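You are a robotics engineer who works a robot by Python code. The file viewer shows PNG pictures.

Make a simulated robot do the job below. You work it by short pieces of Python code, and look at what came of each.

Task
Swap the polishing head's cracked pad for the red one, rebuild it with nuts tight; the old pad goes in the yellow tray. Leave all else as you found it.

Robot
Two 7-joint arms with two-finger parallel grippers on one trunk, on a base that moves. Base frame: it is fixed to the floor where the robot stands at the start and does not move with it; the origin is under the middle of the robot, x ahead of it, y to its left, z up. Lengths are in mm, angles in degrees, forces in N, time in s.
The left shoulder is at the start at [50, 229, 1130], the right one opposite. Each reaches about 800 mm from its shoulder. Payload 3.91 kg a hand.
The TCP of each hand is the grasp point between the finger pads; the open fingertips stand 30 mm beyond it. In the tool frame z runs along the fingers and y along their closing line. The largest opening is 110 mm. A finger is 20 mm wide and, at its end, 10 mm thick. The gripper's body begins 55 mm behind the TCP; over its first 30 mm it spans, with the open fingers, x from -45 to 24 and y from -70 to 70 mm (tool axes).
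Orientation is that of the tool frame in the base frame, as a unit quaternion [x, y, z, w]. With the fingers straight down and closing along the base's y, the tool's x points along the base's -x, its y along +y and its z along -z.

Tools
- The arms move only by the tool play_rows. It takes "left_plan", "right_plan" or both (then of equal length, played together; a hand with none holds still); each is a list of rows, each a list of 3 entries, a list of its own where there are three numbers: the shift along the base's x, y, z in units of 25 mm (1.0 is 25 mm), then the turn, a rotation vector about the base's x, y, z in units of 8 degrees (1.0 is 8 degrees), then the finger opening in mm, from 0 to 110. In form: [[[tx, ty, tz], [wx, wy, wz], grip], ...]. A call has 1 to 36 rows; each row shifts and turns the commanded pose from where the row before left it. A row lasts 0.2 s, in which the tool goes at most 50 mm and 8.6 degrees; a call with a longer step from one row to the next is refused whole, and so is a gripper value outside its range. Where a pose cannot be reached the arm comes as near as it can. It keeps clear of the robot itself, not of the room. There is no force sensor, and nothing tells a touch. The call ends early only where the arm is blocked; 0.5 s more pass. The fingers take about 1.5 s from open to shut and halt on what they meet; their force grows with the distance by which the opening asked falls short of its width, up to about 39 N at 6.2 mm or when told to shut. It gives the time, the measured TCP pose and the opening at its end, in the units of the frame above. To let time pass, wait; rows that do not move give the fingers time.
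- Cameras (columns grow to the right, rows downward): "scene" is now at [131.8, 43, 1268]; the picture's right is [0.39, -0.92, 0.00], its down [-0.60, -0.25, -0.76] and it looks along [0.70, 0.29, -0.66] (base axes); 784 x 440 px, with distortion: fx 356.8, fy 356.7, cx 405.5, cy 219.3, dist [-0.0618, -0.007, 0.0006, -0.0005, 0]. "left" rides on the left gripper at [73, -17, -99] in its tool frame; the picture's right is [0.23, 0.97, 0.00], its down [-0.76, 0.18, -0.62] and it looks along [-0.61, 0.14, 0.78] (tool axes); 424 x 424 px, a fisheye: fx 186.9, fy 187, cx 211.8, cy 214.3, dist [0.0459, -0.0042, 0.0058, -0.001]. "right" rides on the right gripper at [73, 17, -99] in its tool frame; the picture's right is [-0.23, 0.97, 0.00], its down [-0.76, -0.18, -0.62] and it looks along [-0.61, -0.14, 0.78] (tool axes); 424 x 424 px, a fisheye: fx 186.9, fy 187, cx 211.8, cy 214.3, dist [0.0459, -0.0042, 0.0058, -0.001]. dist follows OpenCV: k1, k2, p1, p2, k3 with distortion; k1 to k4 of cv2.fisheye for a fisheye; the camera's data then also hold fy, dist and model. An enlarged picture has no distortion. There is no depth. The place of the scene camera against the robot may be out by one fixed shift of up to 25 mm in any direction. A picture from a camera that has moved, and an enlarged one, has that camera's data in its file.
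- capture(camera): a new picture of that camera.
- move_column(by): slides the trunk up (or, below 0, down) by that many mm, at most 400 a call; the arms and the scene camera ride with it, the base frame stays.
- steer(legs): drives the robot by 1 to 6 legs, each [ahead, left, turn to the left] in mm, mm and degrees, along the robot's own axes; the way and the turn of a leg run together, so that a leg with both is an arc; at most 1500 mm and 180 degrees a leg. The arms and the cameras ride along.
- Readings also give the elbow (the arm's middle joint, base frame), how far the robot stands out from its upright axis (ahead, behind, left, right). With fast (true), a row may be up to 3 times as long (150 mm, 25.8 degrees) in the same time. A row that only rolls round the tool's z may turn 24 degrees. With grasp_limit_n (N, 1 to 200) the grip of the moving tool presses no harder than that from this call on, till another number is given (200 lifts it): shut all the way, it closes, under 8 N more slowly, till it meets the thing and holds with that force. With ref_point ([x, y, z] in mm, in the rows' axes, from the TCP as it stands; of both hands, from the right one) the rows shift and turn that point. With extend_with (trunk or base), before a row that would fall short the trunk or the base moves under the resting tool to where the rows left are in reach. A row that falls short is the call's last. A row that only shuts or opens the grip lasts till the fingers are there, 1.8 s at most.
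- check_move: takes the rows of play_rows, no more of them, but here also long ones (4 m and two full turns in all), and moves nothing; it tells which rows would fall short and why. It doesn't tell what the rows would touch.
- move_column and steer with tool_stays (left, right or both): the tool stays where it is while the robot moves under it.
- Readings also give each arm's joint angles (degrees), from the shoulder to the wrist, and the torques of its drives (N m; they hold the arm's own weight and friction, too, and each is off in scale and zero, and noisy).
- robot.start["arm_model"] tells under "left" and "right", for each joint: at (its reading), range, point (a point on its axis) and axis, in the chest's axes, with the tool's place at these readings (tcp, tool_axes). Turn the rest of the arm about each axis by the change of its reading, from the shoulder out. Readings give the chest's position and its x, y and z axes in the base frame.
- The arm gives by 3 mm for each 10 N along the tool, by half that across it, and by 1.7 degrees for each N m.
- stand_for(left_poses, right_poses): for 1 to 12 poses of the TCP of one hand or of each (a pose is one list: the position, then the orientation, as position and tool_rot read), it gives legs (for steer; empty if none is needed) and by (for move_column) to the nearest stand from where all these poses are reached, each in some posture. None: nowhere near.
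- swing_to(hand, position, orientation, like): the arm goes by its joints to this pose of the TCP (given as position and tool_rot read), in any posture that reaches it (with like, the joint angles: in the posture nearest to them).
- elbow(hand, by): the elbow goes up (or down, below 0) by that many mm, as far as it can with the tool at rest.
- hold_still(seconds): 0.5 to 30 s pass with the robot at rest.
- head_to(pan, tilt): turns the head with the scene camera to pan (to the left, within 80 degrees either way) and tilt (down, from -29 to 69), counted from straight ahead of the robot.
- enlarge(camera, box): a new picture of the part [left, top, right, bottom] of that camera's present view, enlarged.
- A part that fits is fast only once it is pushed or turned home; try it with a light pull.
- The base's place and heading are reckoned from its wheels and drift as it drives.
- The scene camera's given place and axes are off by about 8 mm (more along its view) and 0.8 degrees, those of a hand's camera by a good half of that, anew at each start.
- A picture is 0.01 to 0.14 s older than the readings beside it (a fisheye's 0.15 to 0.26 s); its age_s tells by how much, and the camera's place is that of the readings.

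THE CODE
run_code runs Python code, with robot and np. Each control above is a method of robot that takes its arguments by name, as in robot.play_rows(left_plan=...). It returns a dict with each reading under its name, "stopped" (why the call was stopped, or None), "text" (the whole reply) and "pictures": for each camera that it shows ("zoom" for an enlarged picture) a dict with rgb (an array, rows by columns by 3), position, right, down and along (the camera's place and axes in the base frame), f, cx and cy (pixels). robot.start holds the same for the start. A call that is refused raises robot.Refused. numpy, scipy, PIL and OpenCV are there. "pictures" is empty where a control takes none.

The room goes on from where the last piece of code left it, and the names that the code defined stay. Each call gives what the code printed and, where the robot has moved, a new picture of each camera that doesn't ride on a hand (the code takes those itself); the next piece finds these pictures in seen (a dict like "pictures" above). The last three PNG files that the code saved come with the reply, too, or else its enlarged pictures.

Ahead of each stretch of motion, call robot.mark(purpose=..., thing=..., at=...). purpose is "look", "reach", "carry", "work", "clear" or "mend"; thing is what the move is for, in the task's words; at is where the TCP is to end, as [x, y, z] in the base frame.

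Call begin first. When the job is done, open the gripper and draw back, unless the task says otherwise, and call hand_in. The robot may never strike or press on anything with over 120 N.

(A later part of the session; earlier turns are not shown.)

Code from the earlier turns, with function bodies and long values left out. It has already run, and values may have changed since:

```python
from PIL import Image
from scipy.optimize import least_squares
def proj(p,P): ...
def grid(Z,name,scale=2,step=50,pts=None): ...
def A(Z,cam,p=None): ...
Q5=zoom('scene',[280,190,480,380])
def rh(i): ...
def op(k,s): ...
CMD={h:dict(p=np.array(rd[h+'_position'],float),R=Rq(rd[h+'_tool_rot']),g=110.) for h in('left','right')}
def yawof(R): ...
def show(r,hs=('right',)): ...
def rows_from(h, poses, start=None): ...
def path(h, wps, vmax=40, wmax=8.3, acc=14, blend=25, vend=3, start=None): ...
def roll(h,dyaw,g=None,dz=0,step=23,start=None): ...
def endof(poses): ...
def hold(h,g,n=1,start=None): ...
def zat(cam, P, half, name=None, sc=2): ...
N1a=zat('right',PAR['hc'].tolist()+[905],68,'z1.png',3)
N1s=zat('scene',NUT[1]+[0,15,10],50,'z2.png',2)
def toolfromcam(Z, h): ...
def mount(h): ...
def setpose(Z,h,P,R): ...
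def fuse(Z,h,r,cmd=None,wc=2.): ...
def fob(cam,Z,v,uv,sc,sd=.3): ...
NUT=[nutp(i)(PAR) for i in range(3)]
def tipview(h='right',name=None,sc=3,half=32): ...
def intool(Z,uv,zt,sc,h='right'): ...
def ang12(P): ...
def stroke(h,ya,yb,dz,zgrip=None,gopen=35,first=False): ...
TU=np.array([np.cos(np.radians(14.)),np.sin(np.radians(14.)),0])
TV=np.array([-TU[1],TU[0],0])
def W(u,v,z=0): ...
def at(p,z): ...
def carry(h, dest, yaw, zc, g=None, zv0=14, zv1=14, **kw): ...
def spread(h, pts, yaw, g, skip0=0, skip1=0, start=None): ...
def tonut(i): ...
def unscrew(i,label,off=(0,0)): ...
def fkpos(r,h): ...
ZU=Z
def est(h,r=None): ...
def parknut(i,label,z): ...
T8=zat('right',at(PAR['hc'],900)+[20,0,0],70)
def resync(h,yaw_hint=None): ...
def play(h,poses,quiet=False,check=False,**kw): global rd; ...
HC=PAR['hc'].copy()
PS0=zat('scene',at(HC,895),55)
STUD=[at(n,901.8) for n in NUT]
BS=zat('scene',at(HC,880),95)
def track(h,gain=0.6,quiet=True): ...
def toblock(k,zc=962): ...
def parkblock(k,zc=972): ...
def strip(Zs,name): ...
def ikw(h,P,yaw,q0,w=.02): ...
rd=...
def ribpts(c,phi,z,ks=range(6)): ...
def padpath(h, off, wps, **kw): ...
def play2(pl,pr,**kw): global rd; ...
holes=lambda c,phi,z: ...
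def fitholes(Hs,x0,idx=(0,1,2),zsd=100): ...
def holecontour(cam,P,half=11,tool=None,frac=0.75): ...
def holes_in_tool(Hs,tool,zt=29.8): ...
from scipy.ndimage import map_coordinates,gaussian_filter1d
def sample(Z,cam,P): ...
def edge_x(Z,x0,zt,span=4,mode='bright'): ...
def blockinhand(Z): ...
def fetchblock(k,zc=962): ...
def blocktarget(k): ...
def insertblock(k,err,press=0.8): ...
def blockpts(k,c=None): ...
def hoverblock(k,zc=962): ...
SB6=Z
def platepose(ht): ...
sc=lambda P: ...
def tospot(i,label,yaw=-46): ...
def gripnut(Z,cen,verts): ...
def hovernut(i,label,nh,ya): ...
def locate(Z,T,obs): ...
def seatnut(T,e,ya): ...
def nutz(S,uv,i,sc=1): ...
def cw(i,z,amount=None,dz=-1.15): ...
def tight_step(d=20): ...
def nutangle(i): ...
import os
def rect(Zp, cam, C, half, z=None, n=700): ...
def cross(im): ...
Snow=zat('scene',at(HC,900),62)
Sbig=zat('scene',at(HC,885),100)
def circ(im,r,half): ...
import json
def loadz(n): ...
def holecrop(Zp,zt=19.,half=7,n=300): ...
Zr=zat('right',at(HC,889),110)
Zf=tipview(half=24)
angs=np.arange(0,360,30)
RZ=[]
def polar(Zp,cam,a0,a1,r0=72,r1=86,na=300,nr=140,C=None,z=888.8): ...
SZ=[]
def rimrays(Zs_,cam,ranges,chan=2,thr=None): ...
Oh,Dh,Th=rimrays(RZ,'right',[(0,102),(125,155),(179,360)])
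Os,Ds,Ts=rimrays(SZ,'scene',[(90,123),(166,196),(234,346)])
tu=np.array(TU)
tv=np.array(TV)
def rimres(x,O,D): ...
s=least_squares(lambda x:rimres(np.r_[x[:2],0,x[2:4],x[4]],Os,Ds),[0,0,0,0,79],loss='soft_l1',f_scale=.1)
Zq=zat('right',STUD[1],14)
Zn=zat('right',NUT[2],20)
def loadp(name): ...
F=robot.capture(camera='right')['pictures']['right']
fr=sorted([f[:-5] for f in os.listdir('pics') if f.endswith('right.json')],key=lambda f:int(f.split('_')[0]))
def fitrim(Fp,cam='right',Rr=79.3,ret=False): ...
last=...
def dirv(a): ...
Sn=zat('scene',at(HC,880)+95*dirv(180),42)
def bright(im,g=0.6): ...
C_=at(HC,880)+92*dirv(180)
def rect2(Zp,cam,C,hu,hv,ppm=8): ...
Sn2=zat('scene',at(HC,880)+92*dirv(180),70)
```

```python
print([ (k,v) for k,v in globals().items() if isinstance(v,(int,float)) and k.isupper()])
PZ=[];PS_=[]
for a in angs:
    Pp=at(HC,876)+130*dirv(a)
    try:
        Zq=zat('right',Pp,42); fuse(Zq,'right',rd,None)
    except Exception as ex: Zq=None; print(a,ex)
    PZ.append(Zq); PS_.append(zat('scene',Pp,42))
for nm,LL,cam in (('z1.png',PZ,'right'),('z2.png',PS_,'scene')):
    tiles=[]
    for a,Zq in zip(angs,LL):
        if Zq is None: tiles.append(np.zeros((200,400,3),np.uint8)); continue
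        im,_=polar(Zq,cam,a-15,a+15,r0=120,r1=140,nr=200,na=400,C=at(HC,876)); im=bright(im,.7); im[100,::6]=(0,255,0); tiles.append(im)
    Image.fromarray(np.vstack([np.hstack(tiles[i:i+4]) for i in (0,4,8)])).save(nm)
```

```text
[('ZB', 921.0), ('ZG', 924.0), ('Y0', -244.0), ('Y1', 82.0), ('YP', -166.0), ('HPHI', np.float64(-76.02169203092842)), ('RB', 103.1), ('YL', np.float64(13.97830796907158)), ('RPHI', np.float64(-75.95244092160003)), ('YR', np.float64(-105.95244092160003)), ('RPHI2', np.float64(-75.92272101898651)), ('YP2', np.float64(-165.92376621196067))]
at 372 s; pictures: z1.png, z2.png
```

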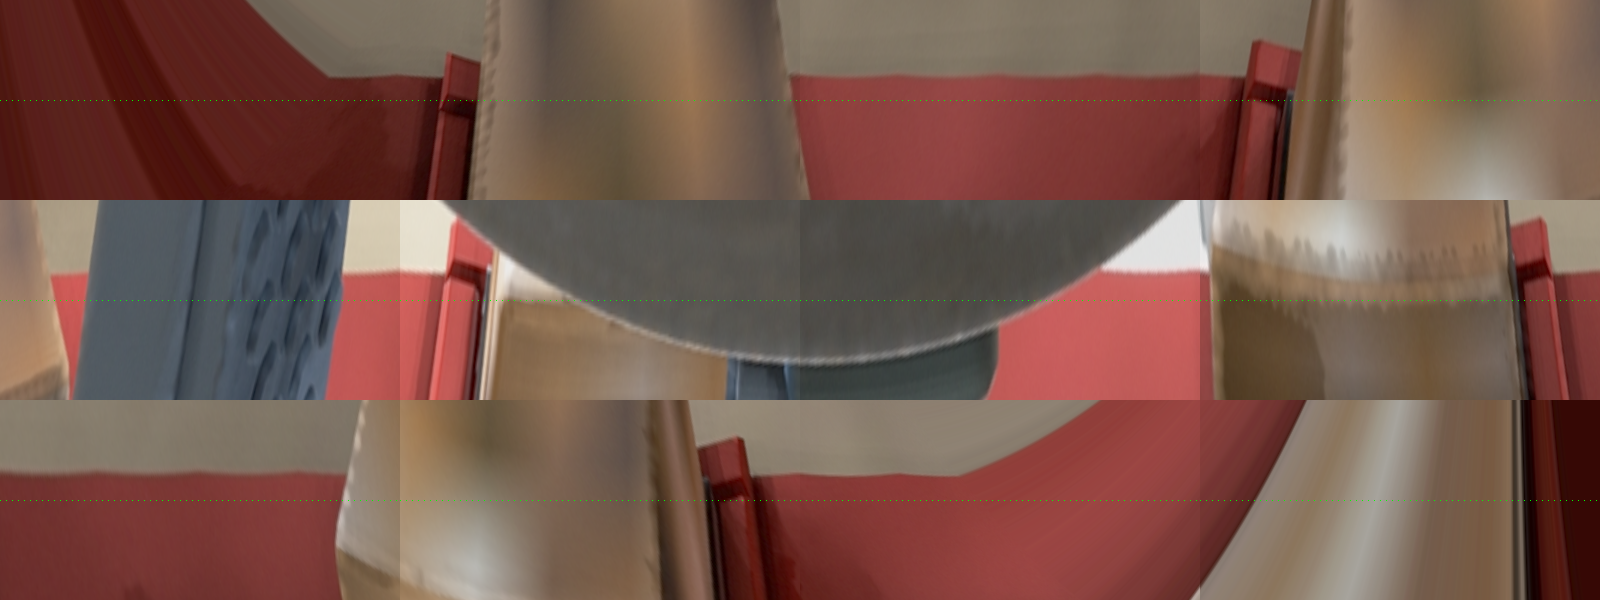

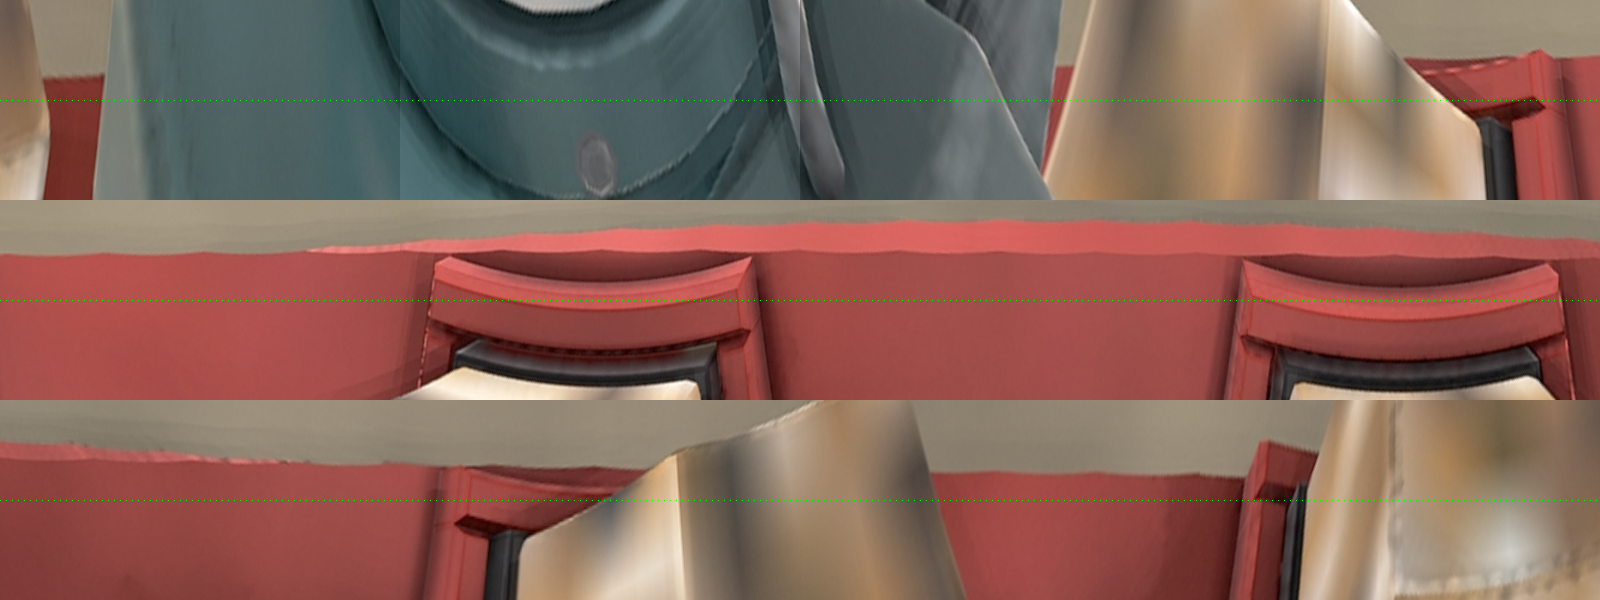

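```python
fz=sorted([f[:-5] for f in os.listdir('pics') if f.endswith('zoom.json')],key=lambda f:int(f.split('_')[0]))
for f in fz:
    n=int(f.split('_')[0]); j=json.load(open('pics/'+f+'.json'))
    if (160<n<200 or 555<n<600): print(f,j['position'],j['f'])
rowsI=[]
for nm,Zq in (('Q5',Q5),('N1s',N1s),('PS0',PS0),('Sbig',Sbig),('Snow',Snow)):
    im,_=polar(Zq,'scene',-180,180,r0=74,r1=84,nr=200,na=1800,C=at(HC,888.8)); im=bright(im,.7); im[100,::6]=(0,255,0); im[:,::150]=(0,255,0); rowsI.append(im)
Image.fromarray(np.vstack(rowsI)).save('z1.png')
```

```text
170_zoom [498.1, 112.1, 956.6] 863.3
176_zoom [700.9, 265.8, 1044.0] 364.6
178_zoom [367.5, 169.5, 1271.7] 1814.6
183_zoom [702.0, 267.4, 1022.6] 320.5
187_zoom [701.6, 266.9, 1067.5] 329.5
193_zoom [745.3, -207.9, 959.3] 332.9
195_zoom [367.5, 169.4, 1271.8] 1070.4
556_zoom [367.6, 169.5, 1271.6] 1131.6
561_zoom [699.2, 265.6, 1032.6] 395.9
563_zoom [367.7, 169.5, 1271.6] 1646.6
572_zoom [512.2, 124.3, 972.2] 1095.0
574_zoom [367.5, 169.5, 1274.0] 1111.3
579_zoom [520.7, 127.4, 953.7] 857.6
585_zoom [627.7, 213.6, 1041.4] 343.5
587_zoom [367.6, 169.4, 1272.3] 2074.6
592_zoom [626.4, 212.4, 1024.6] 853.0
594_zoom [367.7, 169.7, 1272.2] 4186.7
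599_zoom [669.5, 201.0, 1023.1] 853.0
at 372 s; pictures: z1.png
```

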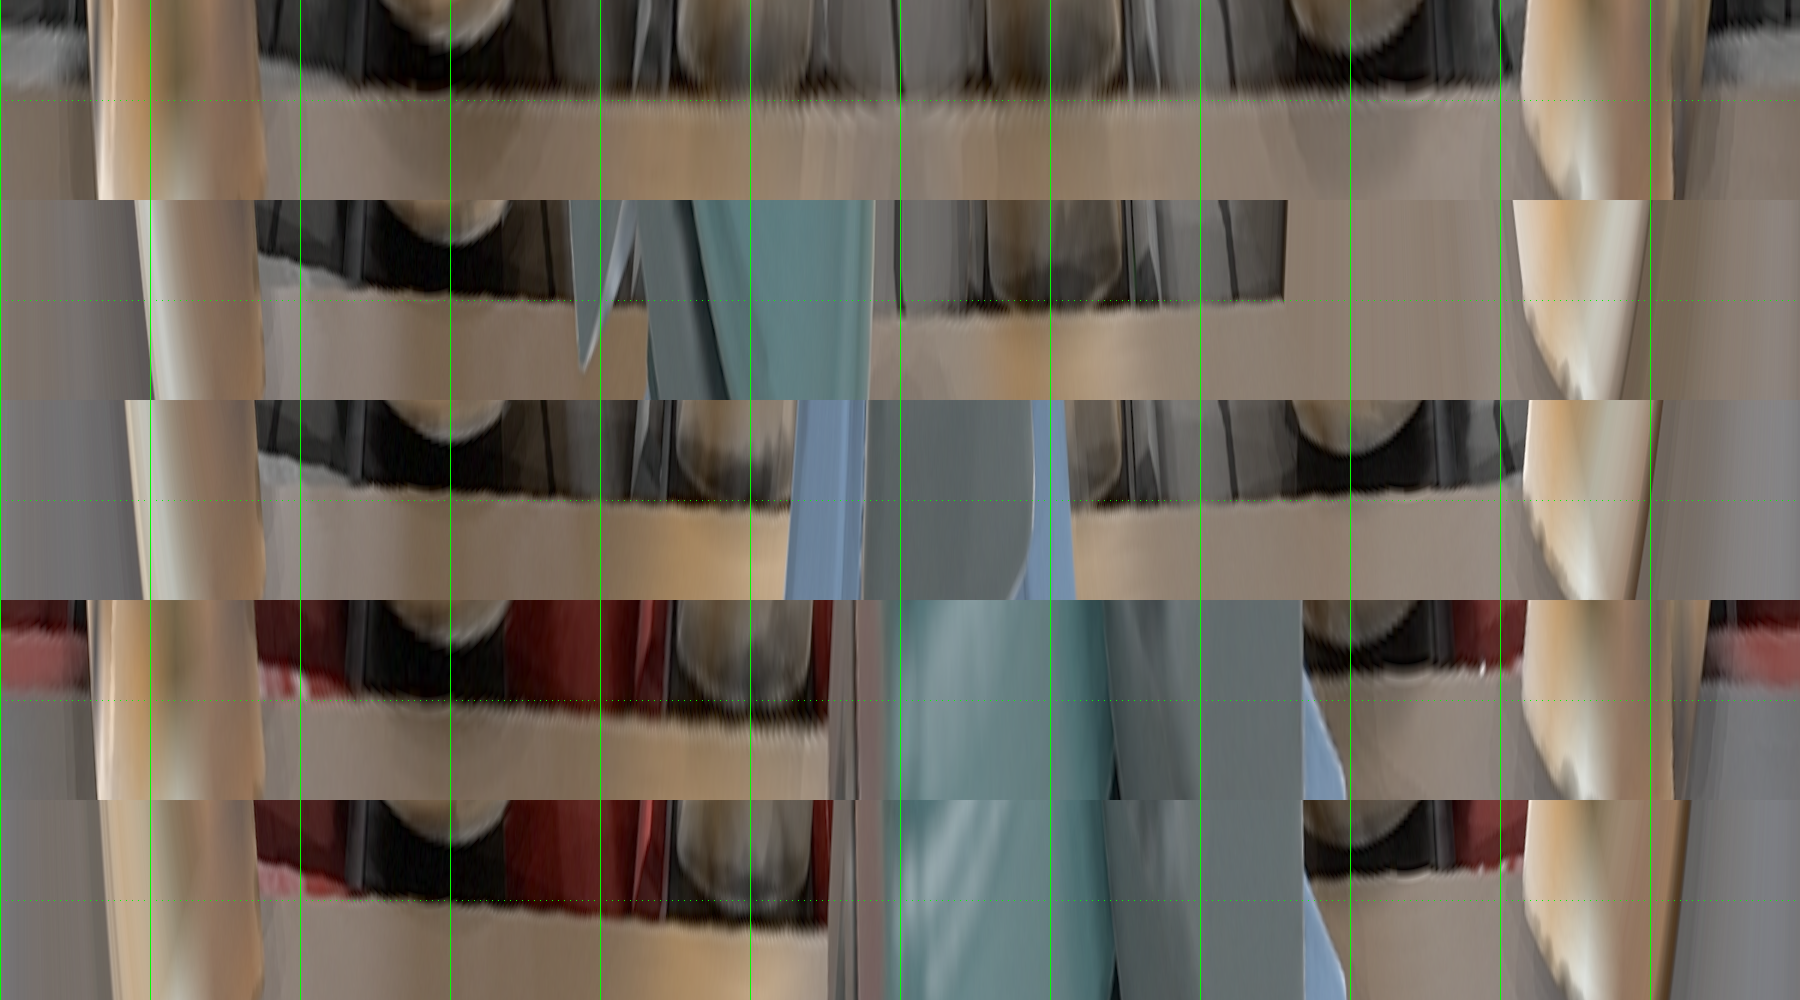

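```python
rowsI=[];tl=[]
for n in (178,563,574,587,650,715):
    Zq=loadz(n)
    im,_=polar(Zq,'scene',-180,180,r0=74,r1=84,nr=200,na=1500,C=at(HC,888.8)); im=bright(im,.7); im[100,::6]=(0,255,0); im[:,::125]=(0,255,0)
    t=[cross(bright(rect(Zq,'scene',at(STUD[i],888.8)+4*tu,12.5,n=200),.8)) for i in (0,1,2)]
    rowsI.append(np.hstack([im]+t))
Image.fromarray(np.vstack(rowsI)).save('z1.png')
grid(loadz(574),'z2.png',2)
```

```text
at 372 s; pictures: z2.png
```

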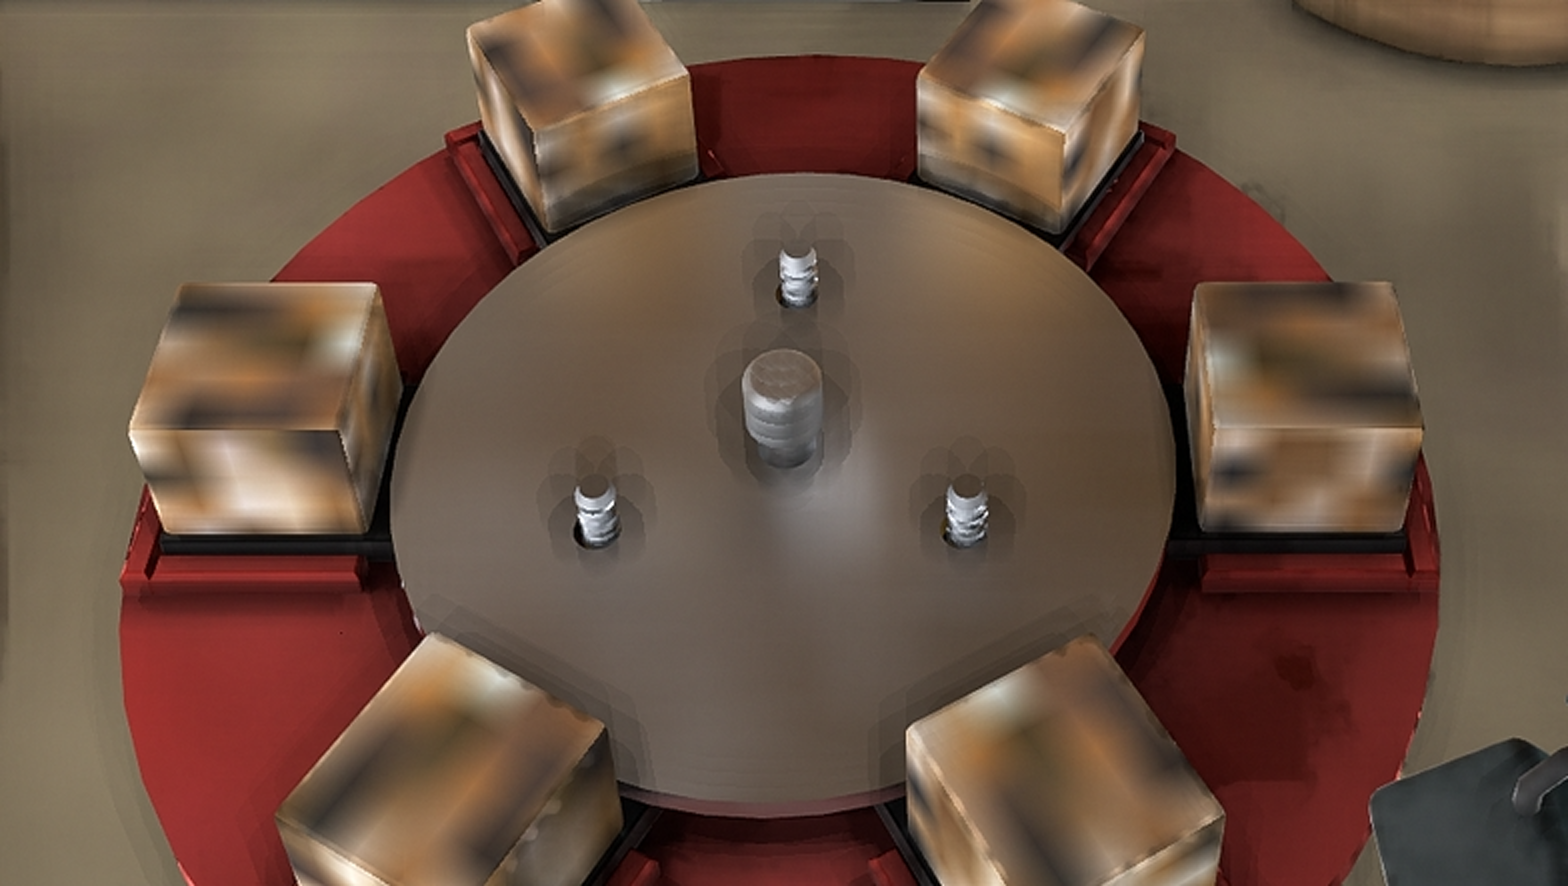

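View z1.png

```text
The path z1.png is not an absolute path, it should start with `/`. Maybe you meant /z1.png?
```

```python
big=np.vstack(rowsI); print(os.getcwd())
Image.fromarray(big[:,:1500]).save('z1.png')
tl=[]
for n in (178,574,587,650):
    Zq=loadz(n); tl.append(np.vstack([cross(bright(rect(Zq,'scene',at(STUD[i],888.8)+4*tu,12.5,n=400),.8)) for i in (0,1,2)]))
Image.fromarray(np.hstack(tl)).save('z2.png')
```

```text
/workdir/runs/start0
at 372 s; pictures: z1.png, z2.png
```

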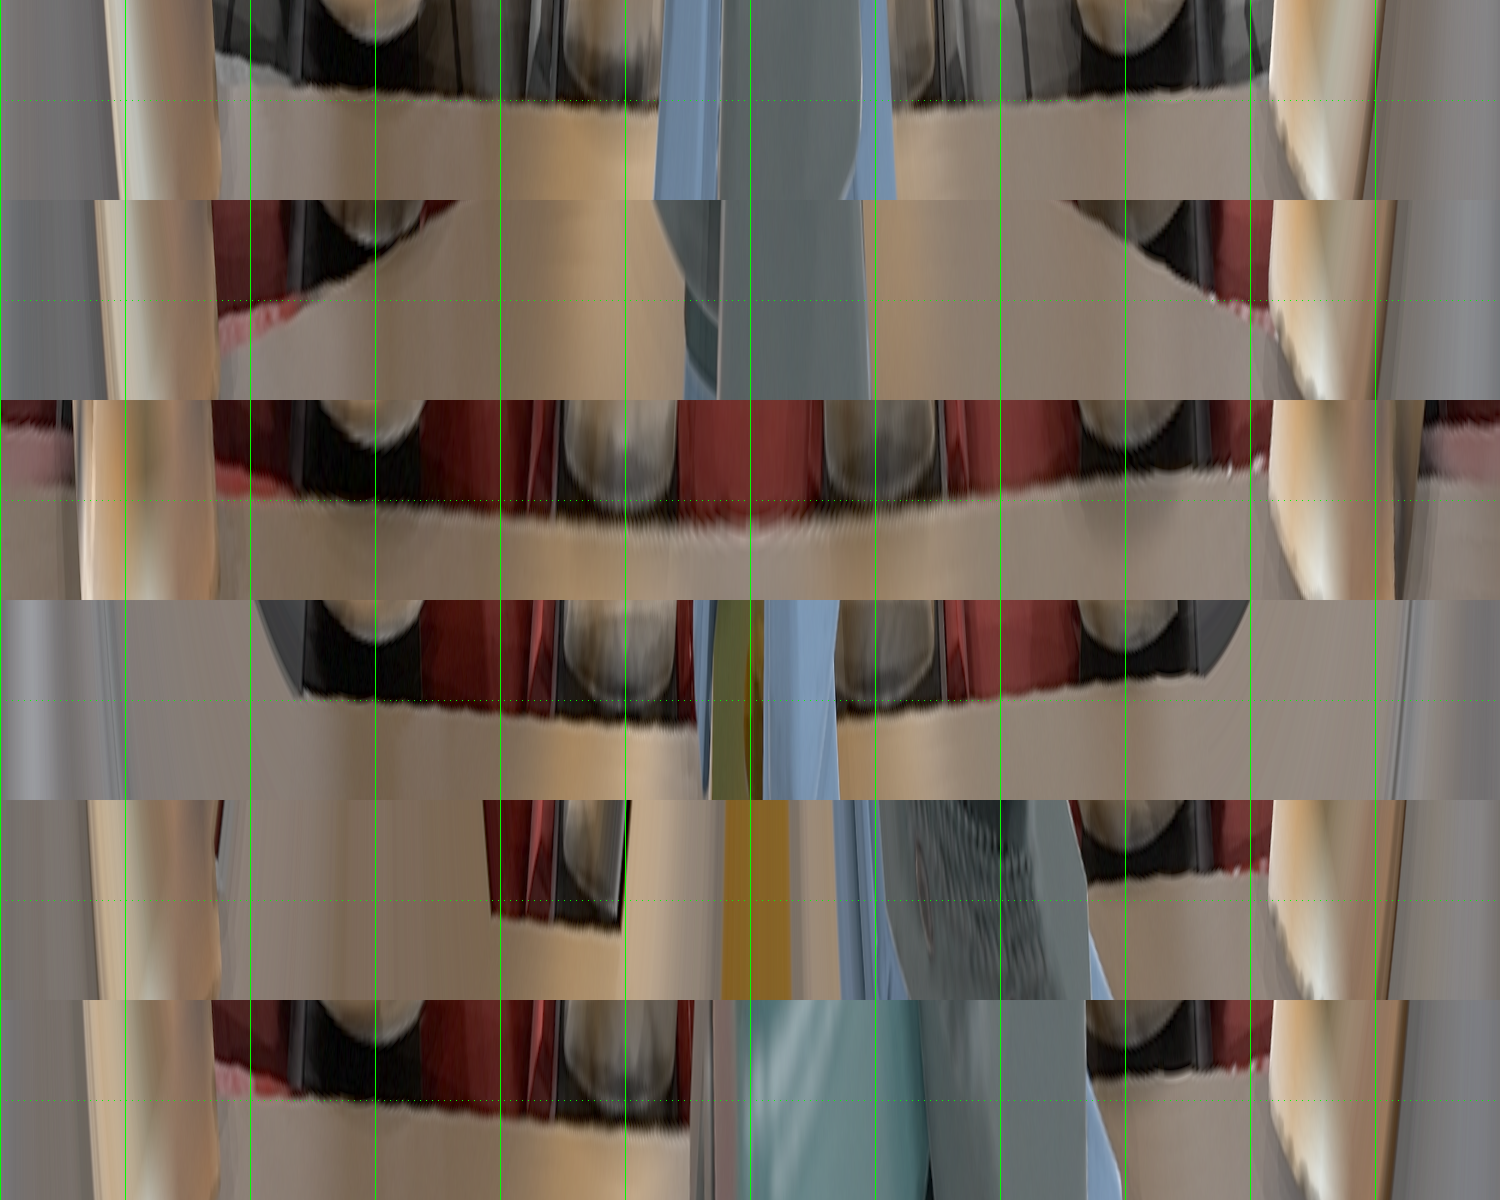

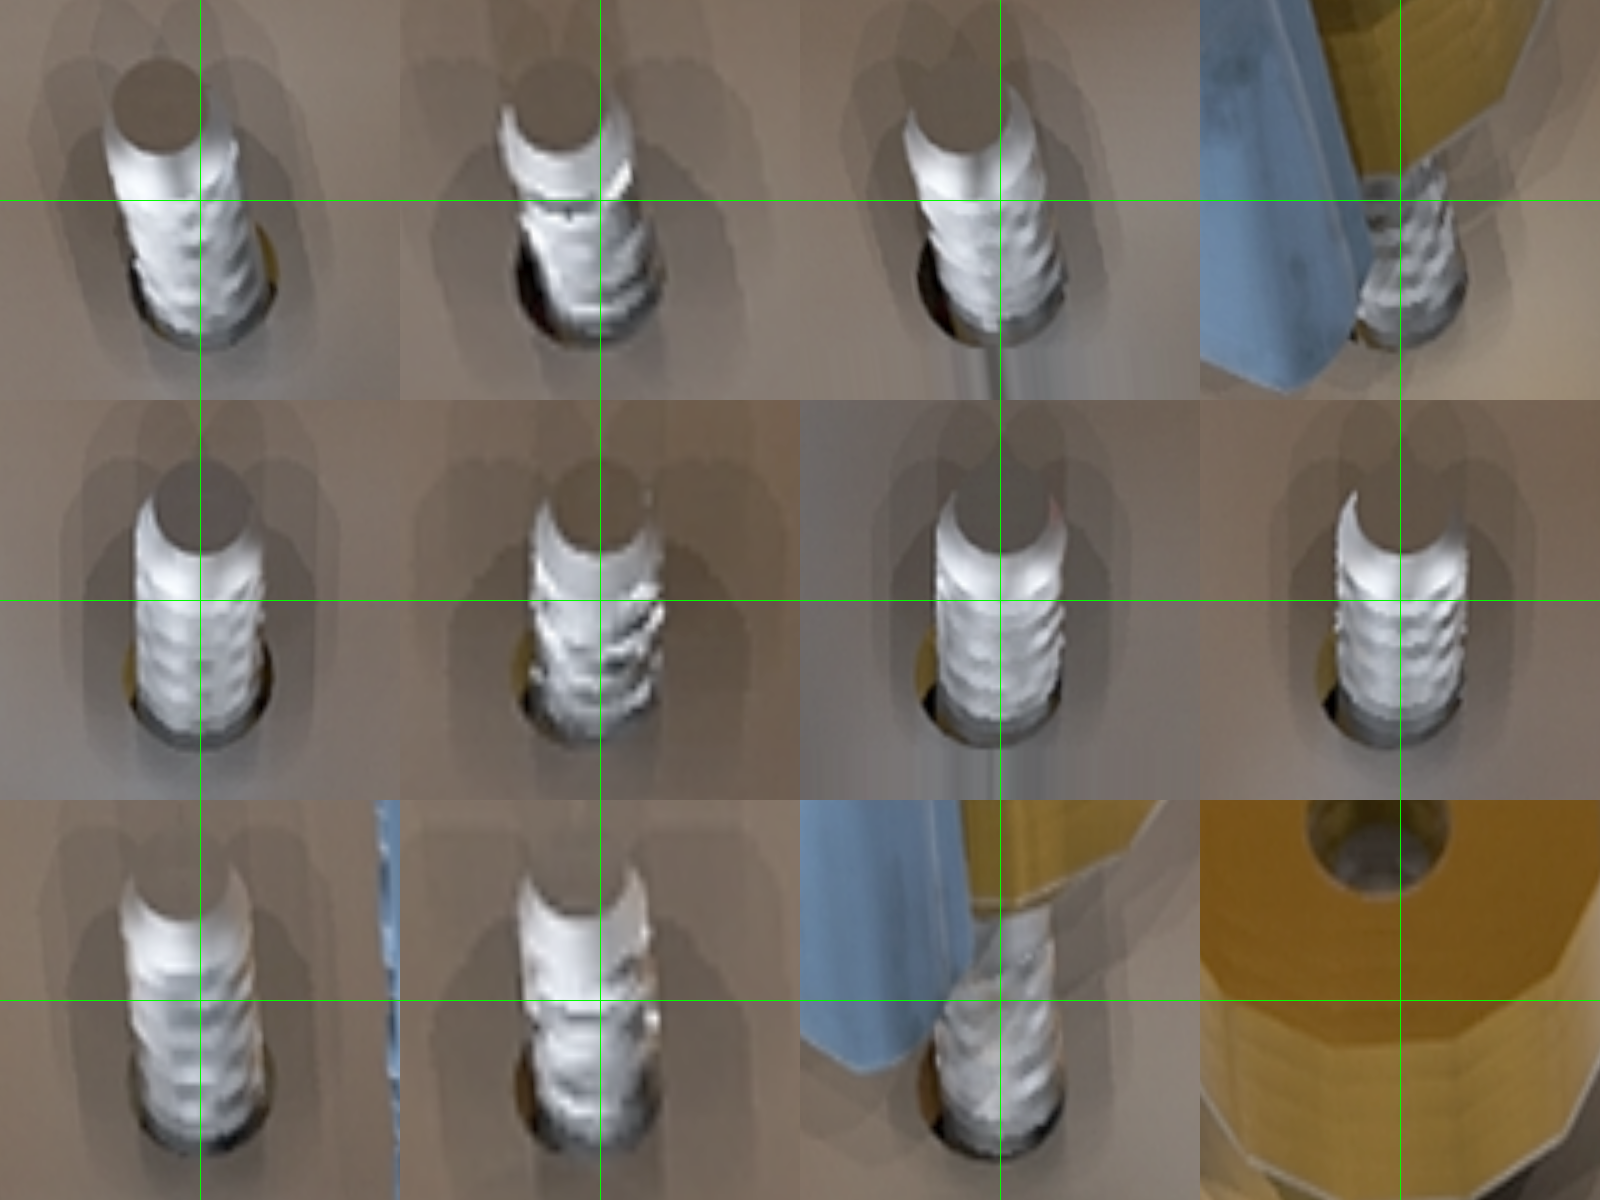

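```python
for nm in ['BS','OS','SB6','P2','P3','P4','P5','P6','P7','P8']:
    u=globals()[nm]; print(nm,u['rgb'].shape,np.round(u['position'],1),round(u['f']))
C_=at(HC,883)
Image.fromarray(rect2(BS,'scene',C_,95,100,8)).save('z1.png'); Image.fromarray(rect2(SB6,'scene',C_,95,100,8)).save('z2.png')
```

```text
BS (443, 784, 3) [ 367.5  169.4 1271.8] 1070
OS (443, 784, 3) [ 367.5  169.5 1271.6] 843
SB6 (443, 784, 3) [ 367.5  169.5 1270.6] 801
P2 (424, 424, 3) [ 701.1  266.8 1067.3] 330
P3 (424, 424, 3) [ 745.4 -208.   958.6] 333
P4 (424, 424, 3) [ 745.7 -208.1  978.9] 376
P5 (424, 424, 3) [ 743.6 -208.3  958.2] 324
P6 (424, 424, 3) [ 700.1  266.6 1058.5] 207
P7 (424, 424, 3) [ 700.1  266.6 1058.5] 1582
P8 (424, 424, 3) [ 699.2  265.6 1032.6] 396
at 372 s; pictures: z1.png, z2.png
```

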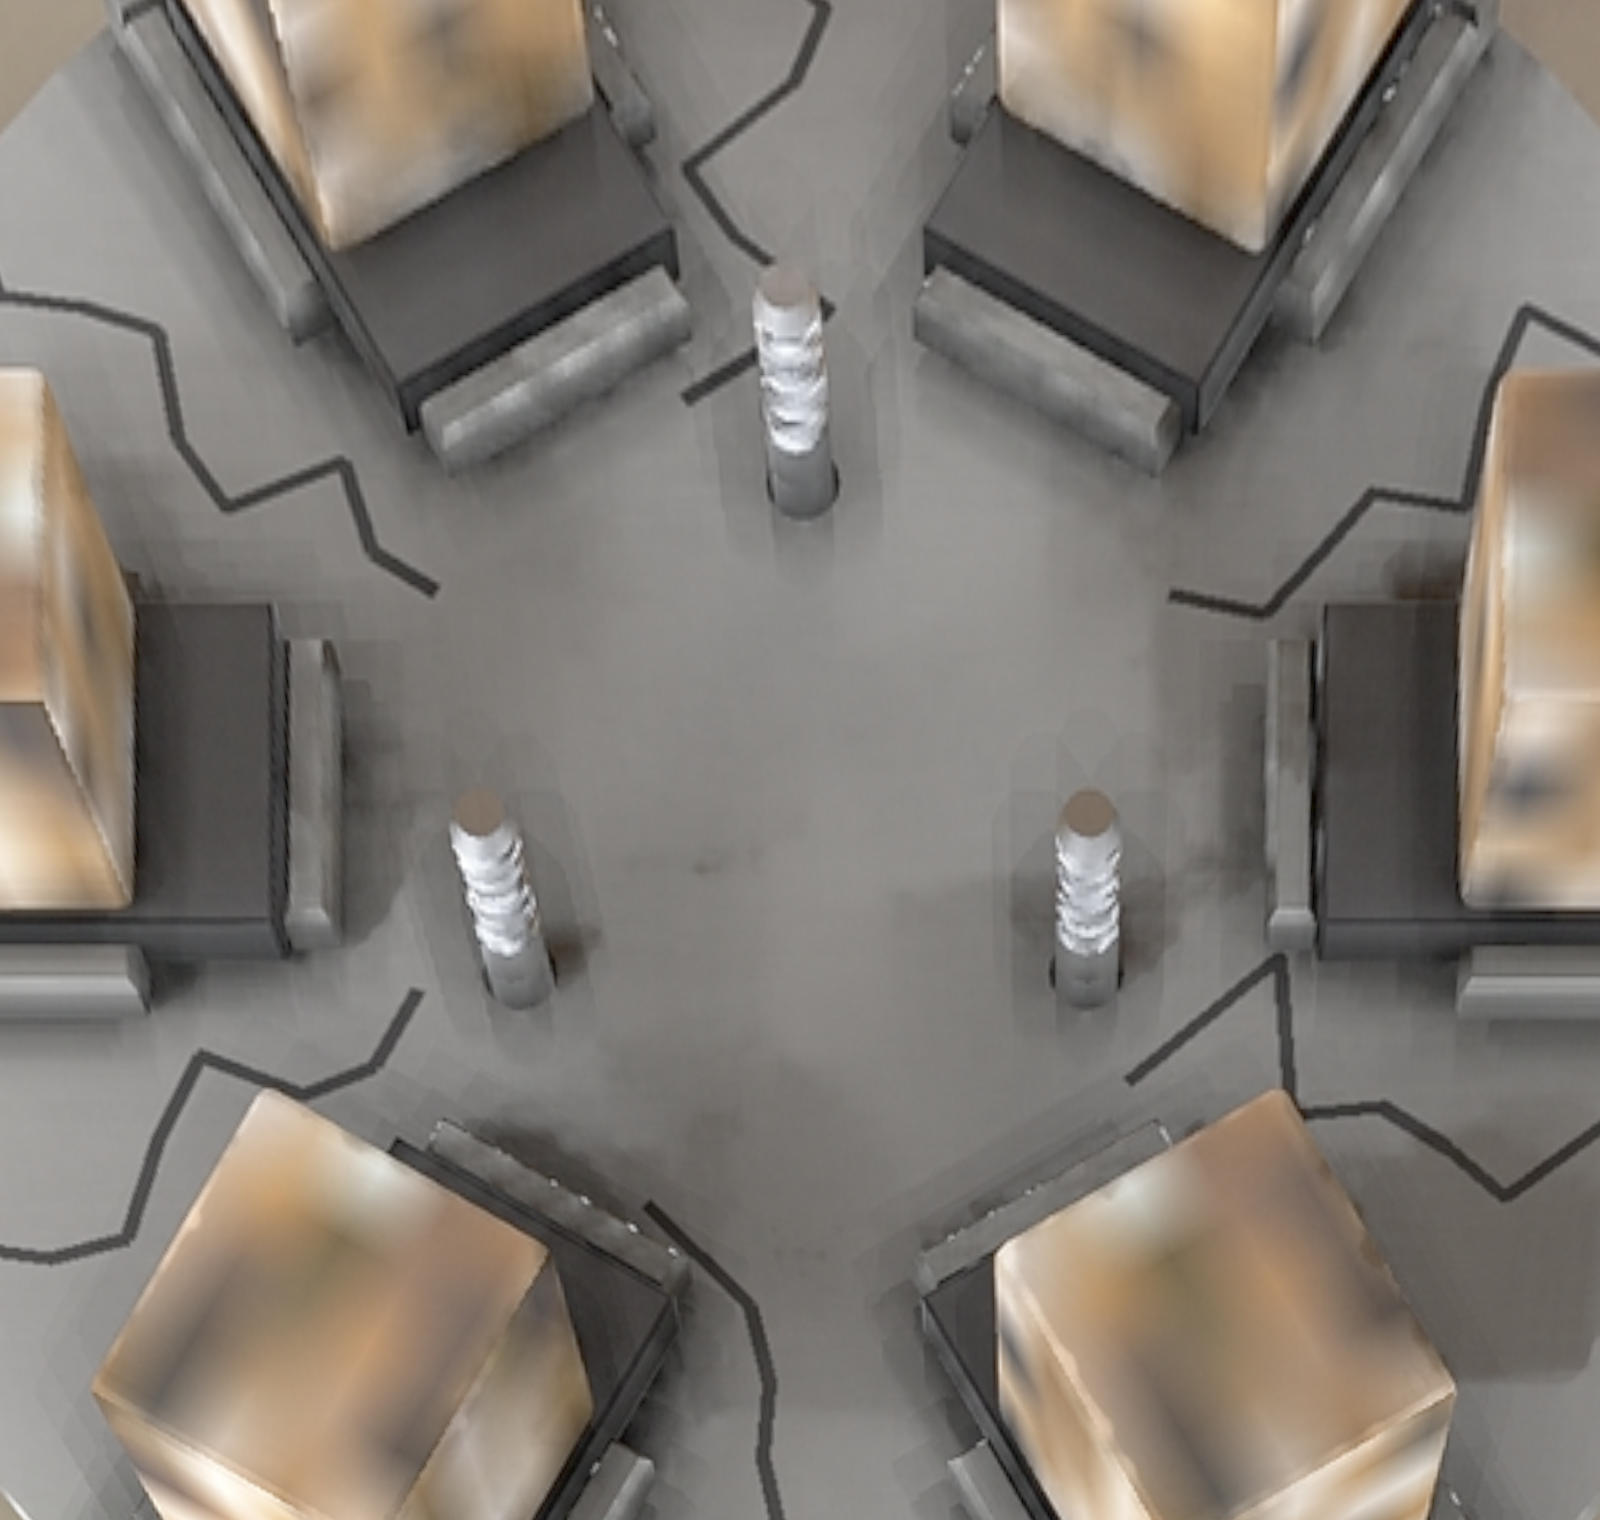

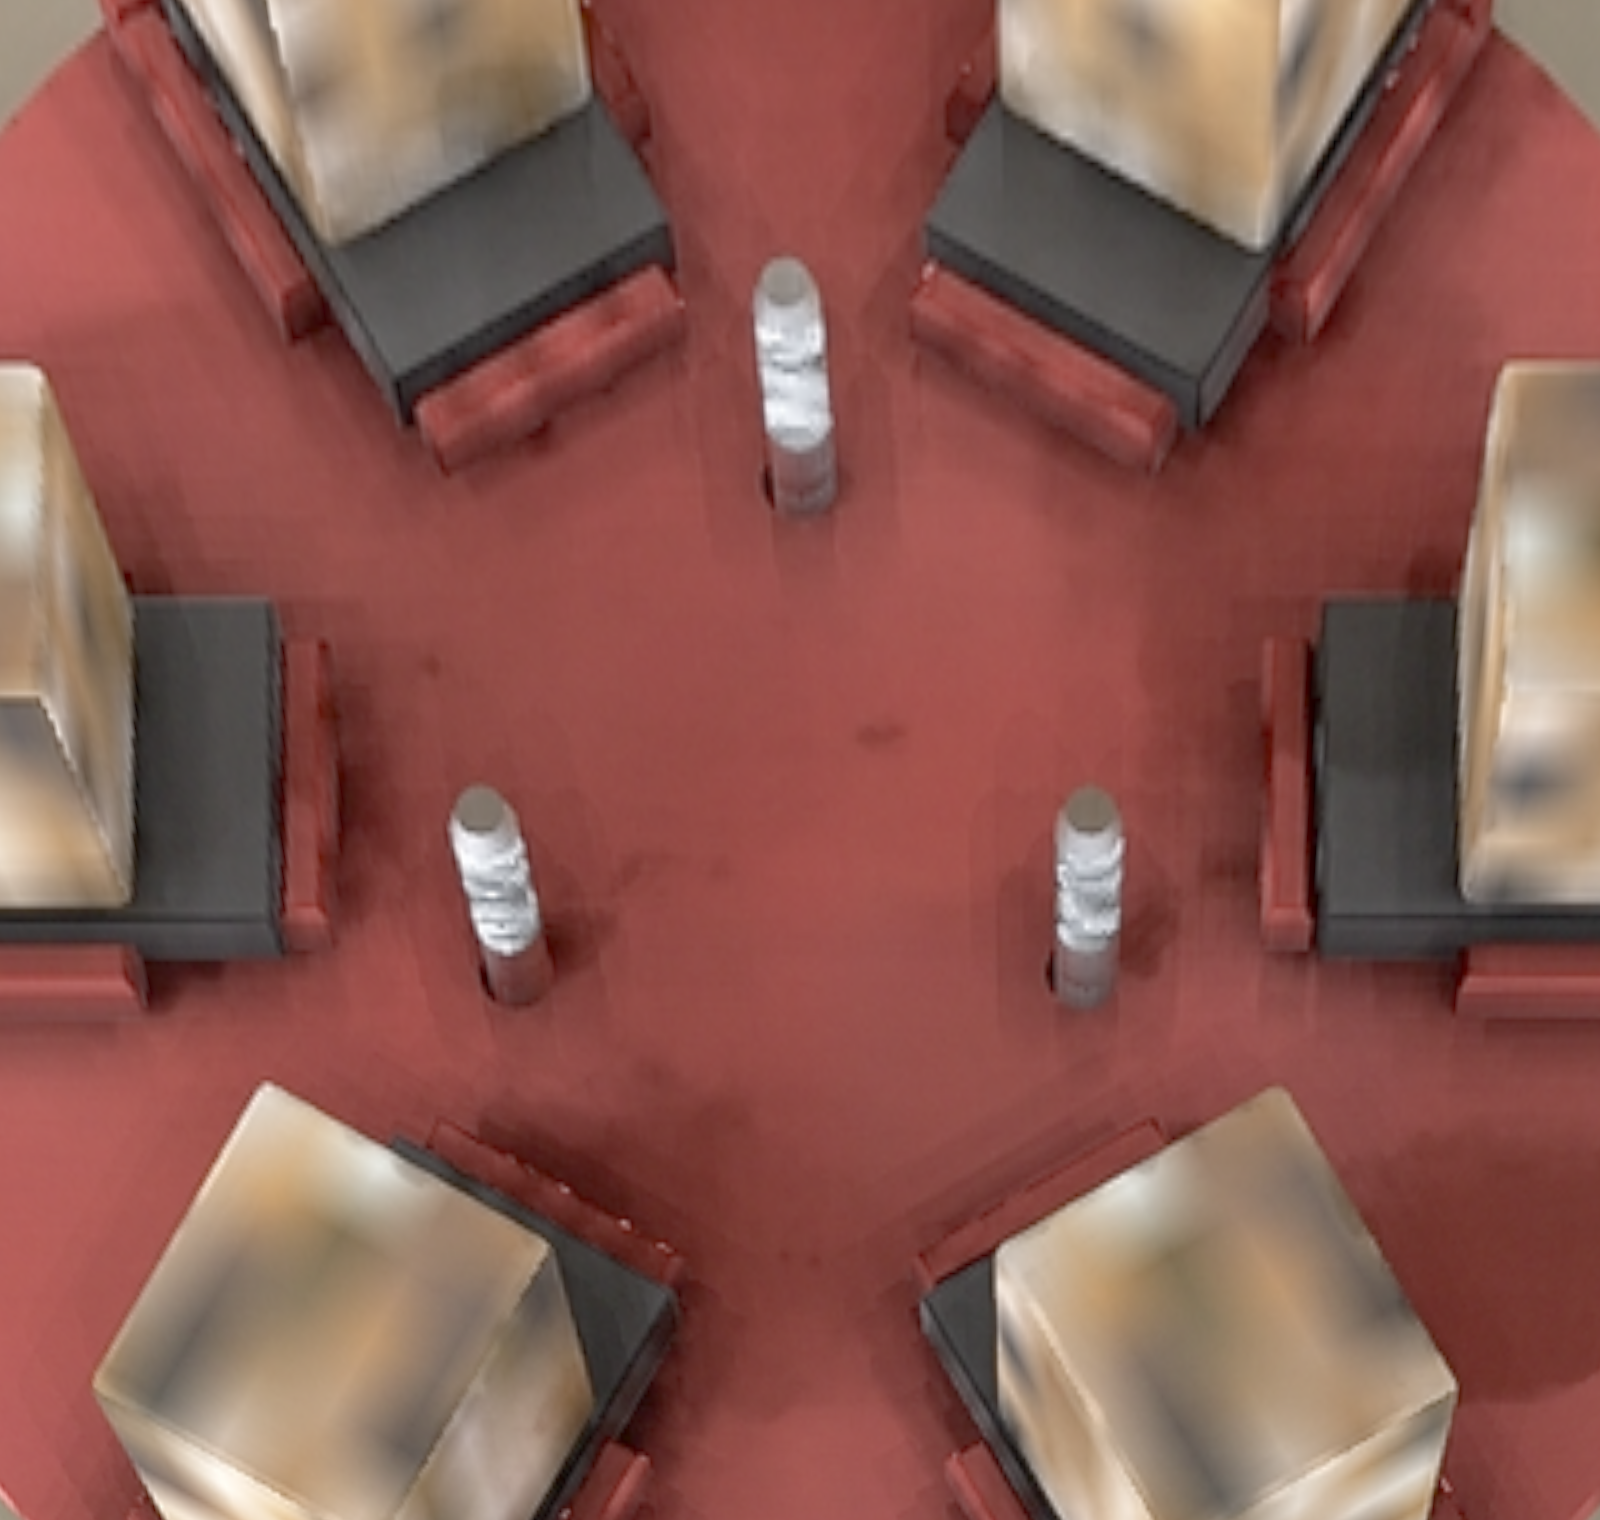

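```python
def fitrim2(Fp,cam='right',Rr=79.3,show=False):
    Fp=dict(Fp); Pc,Rc=toolfromcam(Fp,cam); Fp=setpose(Fp,cam,Pc,Rc); Fa=A(Fp,cam); o=Fa['position']
    im,G=polar(Fp,cam,0,358,r0=74.5,r1=84.5,na=180,nr=101)
    g=gaussian_filter1d(im[...,1].astype(float)+im[...,2],2.5,axis=0,order=1)
    j=np.argmax(g[4:-4],0)+4; k=np.arange(180); y0,y1,y2=g[j-1,k],g[j,k],g[j+1,k]
    dj=np.clip(0.5*(y0-y2)/np.minimum(y0-2*y1+y2,-1e-9),-1,1); p=G[j,k]+(G[j+1,k]-G[j,k])*dj[:,None]
    D=p-o; Dt=D@Rc; ot=(o-Pc)@Rc; hid=np.zeros(180,bool)
    for zt in np.arange(-60,31,3.):
        q=ot+Dt*((zt-ot[2])/Dt[:,2])[:,None]
        hid|=(np.abs(q[:,0])<16)&(np.abs(q[:,1])<38)&(np.abs(q[:,1])>9) if zt>-52 else (q[:,0]<28)&(np.abs(q[:,1])<75)
    uv=proj(Fa,p); ins=(uv>6).all(1)&(uv<417).all(1)
    ok=~hid&(y1>1.2)&ins; O=np.tile(o,(180,1)); x=np.zeros(5)
    for thr in (1.0,0.5,0.3,0.2):
        s=least_squares(lambda x:rimres(np.r_[x,Rr],O[ok],D[ok]),x,loss='cauchy',f_scale=.1); x=s.x
        ok&=np.abs(rimres(np.r_[x,Rr],O,D))<thr*2
    cov=np.linalg.inv(s.jac.T@s.jac)*0.1**2*4
    im2,_=polar(Fp,cam,0,360,r0=74.5,r1=84.5,na=1440,nr=101); im2=bright(im2,.7)
    for kk in k[ok]: im2[j[kk],kk*8:kk*8+2]=(0,255,0)
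    return x,int(ok.sum()),float(np.std(rimres(np.r_[x,Rr],O[ok],D[ok]))),np.sqrt(np.diag(cov)),im2
II=[]
for nm,Fp in [('N1a',N1a),('ZU',ZU),('T8',T8),('176',loadz(176)),('183',loadz(183)),('585',loadz(585)),('648',loadz(648)),('660',loadz(660)),('668',loadz(668)),('Zr',Zr)]:
    try:
        r=fitrim2(Fp); print(nm,np.round(r[0],2),r[1],round(r[2],3),np.round(r[3],2)); II.append(r[4])
    except Exception as ex: print(nm,ex)
Image.fromarray(np.vstack(II)).save('z1.png')
```

```text
N1a [-0.05 -0.14  0.43 -0.04  0.3 ] 121 0.064 [0.17 0.18 0.09 0.35 0.38]
ZU [-0.54  0.1  -1.73  0.11  0.25] 129 0.09 [0.07 0.09 0.12 0.19 0.18]
T8 [ 1.02  0.72 -2.45  0.05  0.06] 113 0.057 [0.07 0.05 0.11 0.15 0.18]
176 [ 1.02 -0.23 -0.77 -0.06  0.15] 107 0.086 [0.08 0.09 0.08 0.22 0.19]
183 [ 0.3   0.1   0.01 -0.17  0.05] 101 0.076 [0.09 0.09 0.07 0.34 0.18]
585 [ 0.58  0.52 -0.05 -0.88 -0.01] 78 0.071 [0.25 0.13 0.12 0.42 0.29]
648 [-1.87 -0.32  0.61 -0.77  0.1 ] 72 0.066 [0.13 0.26 0.15 0.19 0.4 ]
660 [-1.62  0.28  1.16 -0.91 -0.05] 80 0.075 [0.1  0.23 0.15 0.18 0.36]
668 [-0.31  0.42  0.93 -0.98  0.2 ] 86 0.06 [0.1  0.19 0.13 0.16 0.29]
Zr [-0.63  0.36 -0.63 -0.81 -0.36] 124 0.161 [0.16 0.2  0.11 0.35 0.35]
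at 372 s; pictures: z1.png
```

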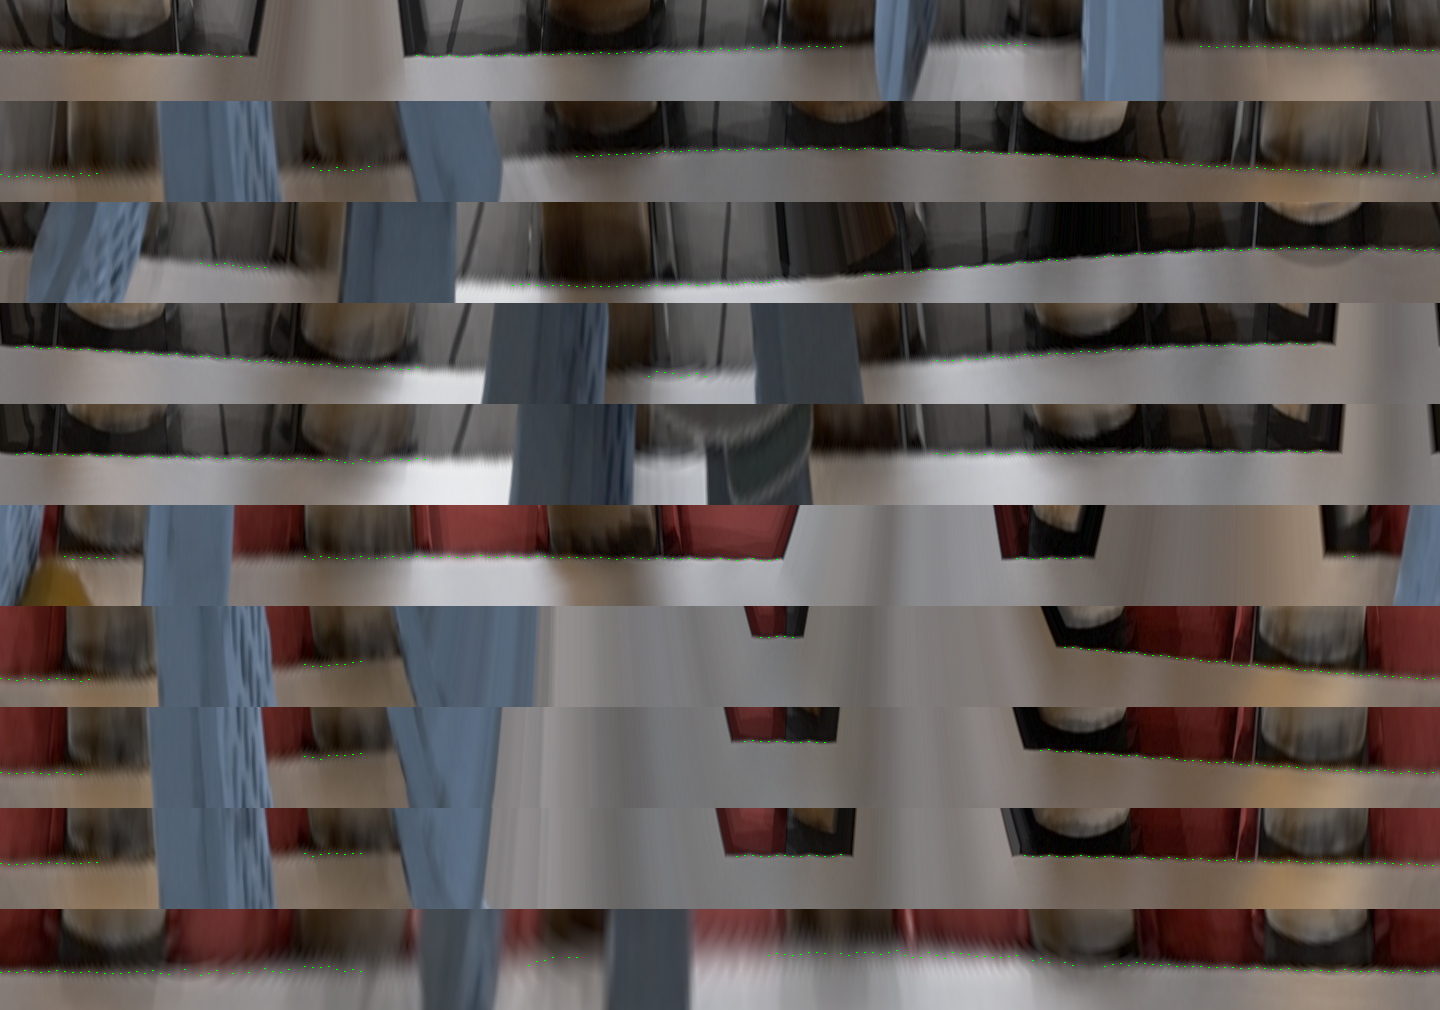

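```python
track('right',0.9); print(CMD['right']['p'])
robot.mark(purpose='mend',thing='second nut',at=at(STUD[0],923.5).tolist())
ps=[(at(STUD[0],923.0),-184.5,36)]; ps+=hold('right',36,1,endof(ps)); ps+=hold('right',0,1,endof(ps))
ps+=roll('right',20,g=0,step=10,dz=0.05,start=endof(ps)); ps+=roll('right',115,g=0,dz=0.42,start=endof(ps)); ps+=hold('right',0,1,endof(ps))
play('right',ps); Zf2=nutangle(0)
Image.fromarray(np.hstack([holecrop(z) for z in (Zf,Zf2)])).save('z1.png')
```

```text
[596.96 295.39 921.12]
right t 374.9 pos [597.3, 295.6, 924.1] err [ 0.31 -0.25  0.63] yaw -49.5 roterr [ 0.31 -0.14 -0.04] w 25.2 q [86.4, 4.2, -89.7, 91.6, -93.7, 89.9, -29.5] tq [-0.21, -0.25, 0.15] chest [229.2, 135.5, 1133.0]
  nut angle in tool 24.0 world 16.4 fit 0.019 vs worst 0.678 torque 0.15
at 375 s; pictures: scene, z1.png
```

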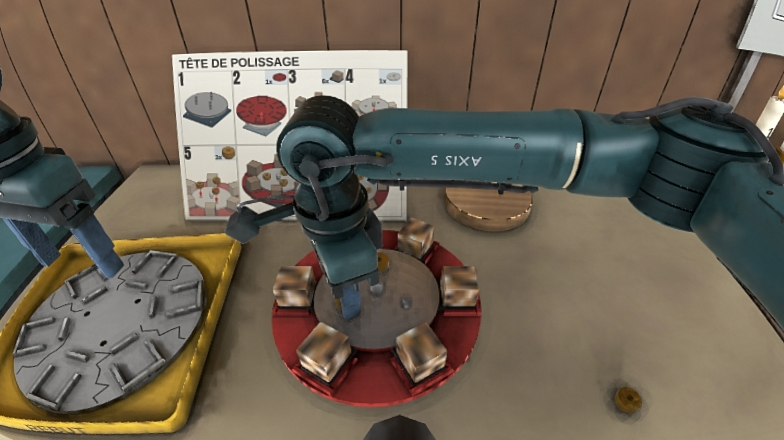

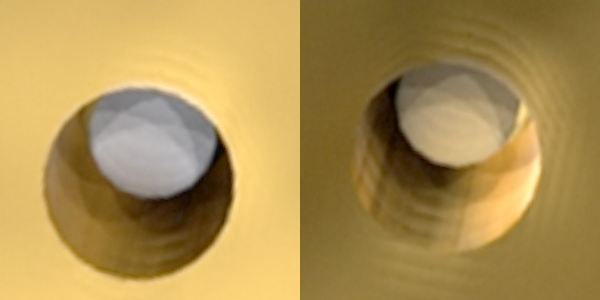

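```python
robot.mark(purpose='mend',thing='first nut',at=at(STUD[2],923.5).tolist())
play('right',hold('right',36,1),quiet=True); track('right',0.4)
c=CMD['right']
ps=path('right',[(at(c['p'],948),c['yaw']-25,36),(at(STUD[2],948),-142,36),(at(STUD[2],923.3),-167.5,36)],blend=6,wmax=8.4,acc=18)
print(len(ps),[ (np.round(p[0]).tolist(),round(p[1])) for p in ps])
play('right',ps+hold('right',36,1,endof(ps))); est('right')
Zg=nutangle(2); grid(Zg,'z1.png',2)
```

```text
17 [([597.0, 296.0, 926.0], -52), ([597.0, 296.0, 932.0], -58), ([597.0, 296.0, 940.0], -66), ([597.0, 296.0, 948.0], -75), ([605.0, 293.0, 948.0], -83), ([614.0, 291.0, 948.0], -91), ([622.0, 288.0, 948.0], -99), ([631.0, 286.0, 948.0], -107), ([639.0, 284.0, 948.0], -115), ([648.0, 281.0, 948.0], -124), ([656.0, 279.0, 948.0], -132), ([665.0, 276.0, 948.0], -140), ([667.0, 276.0, 942.0], -148), ([667.0, 276.0, 934.0], -156), ([667.0, 276.0, 929.0], -162), ([667.0, 276.0, 925.0], -166), ([667.0, 276.0, 923.0], -168)]
right t 379.3 pos [667.7, 277.0, 924.8] err [1.02 1.14 1.5 ] yaw -167.5 roterr [0.   0.   0.02] w 36.1 q [85.6, 7.8, -87.8, 82.4, -94.5, 90.8, 75.6] tq [-0.26, -0.11, 0.18] chest [229.2, 135.5, 1133.0]
  est err: reading [1.02 1.14 1.5 ] cam [ 0.43 -0.17 -0.05] fk [0.24 0.19 0.4 ]
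  nut angle in tool 11.0 world 1.6 fit 0.035 vs worst 0.674 torque 0.18
at 379 s; pictures: scene, z1.png
```

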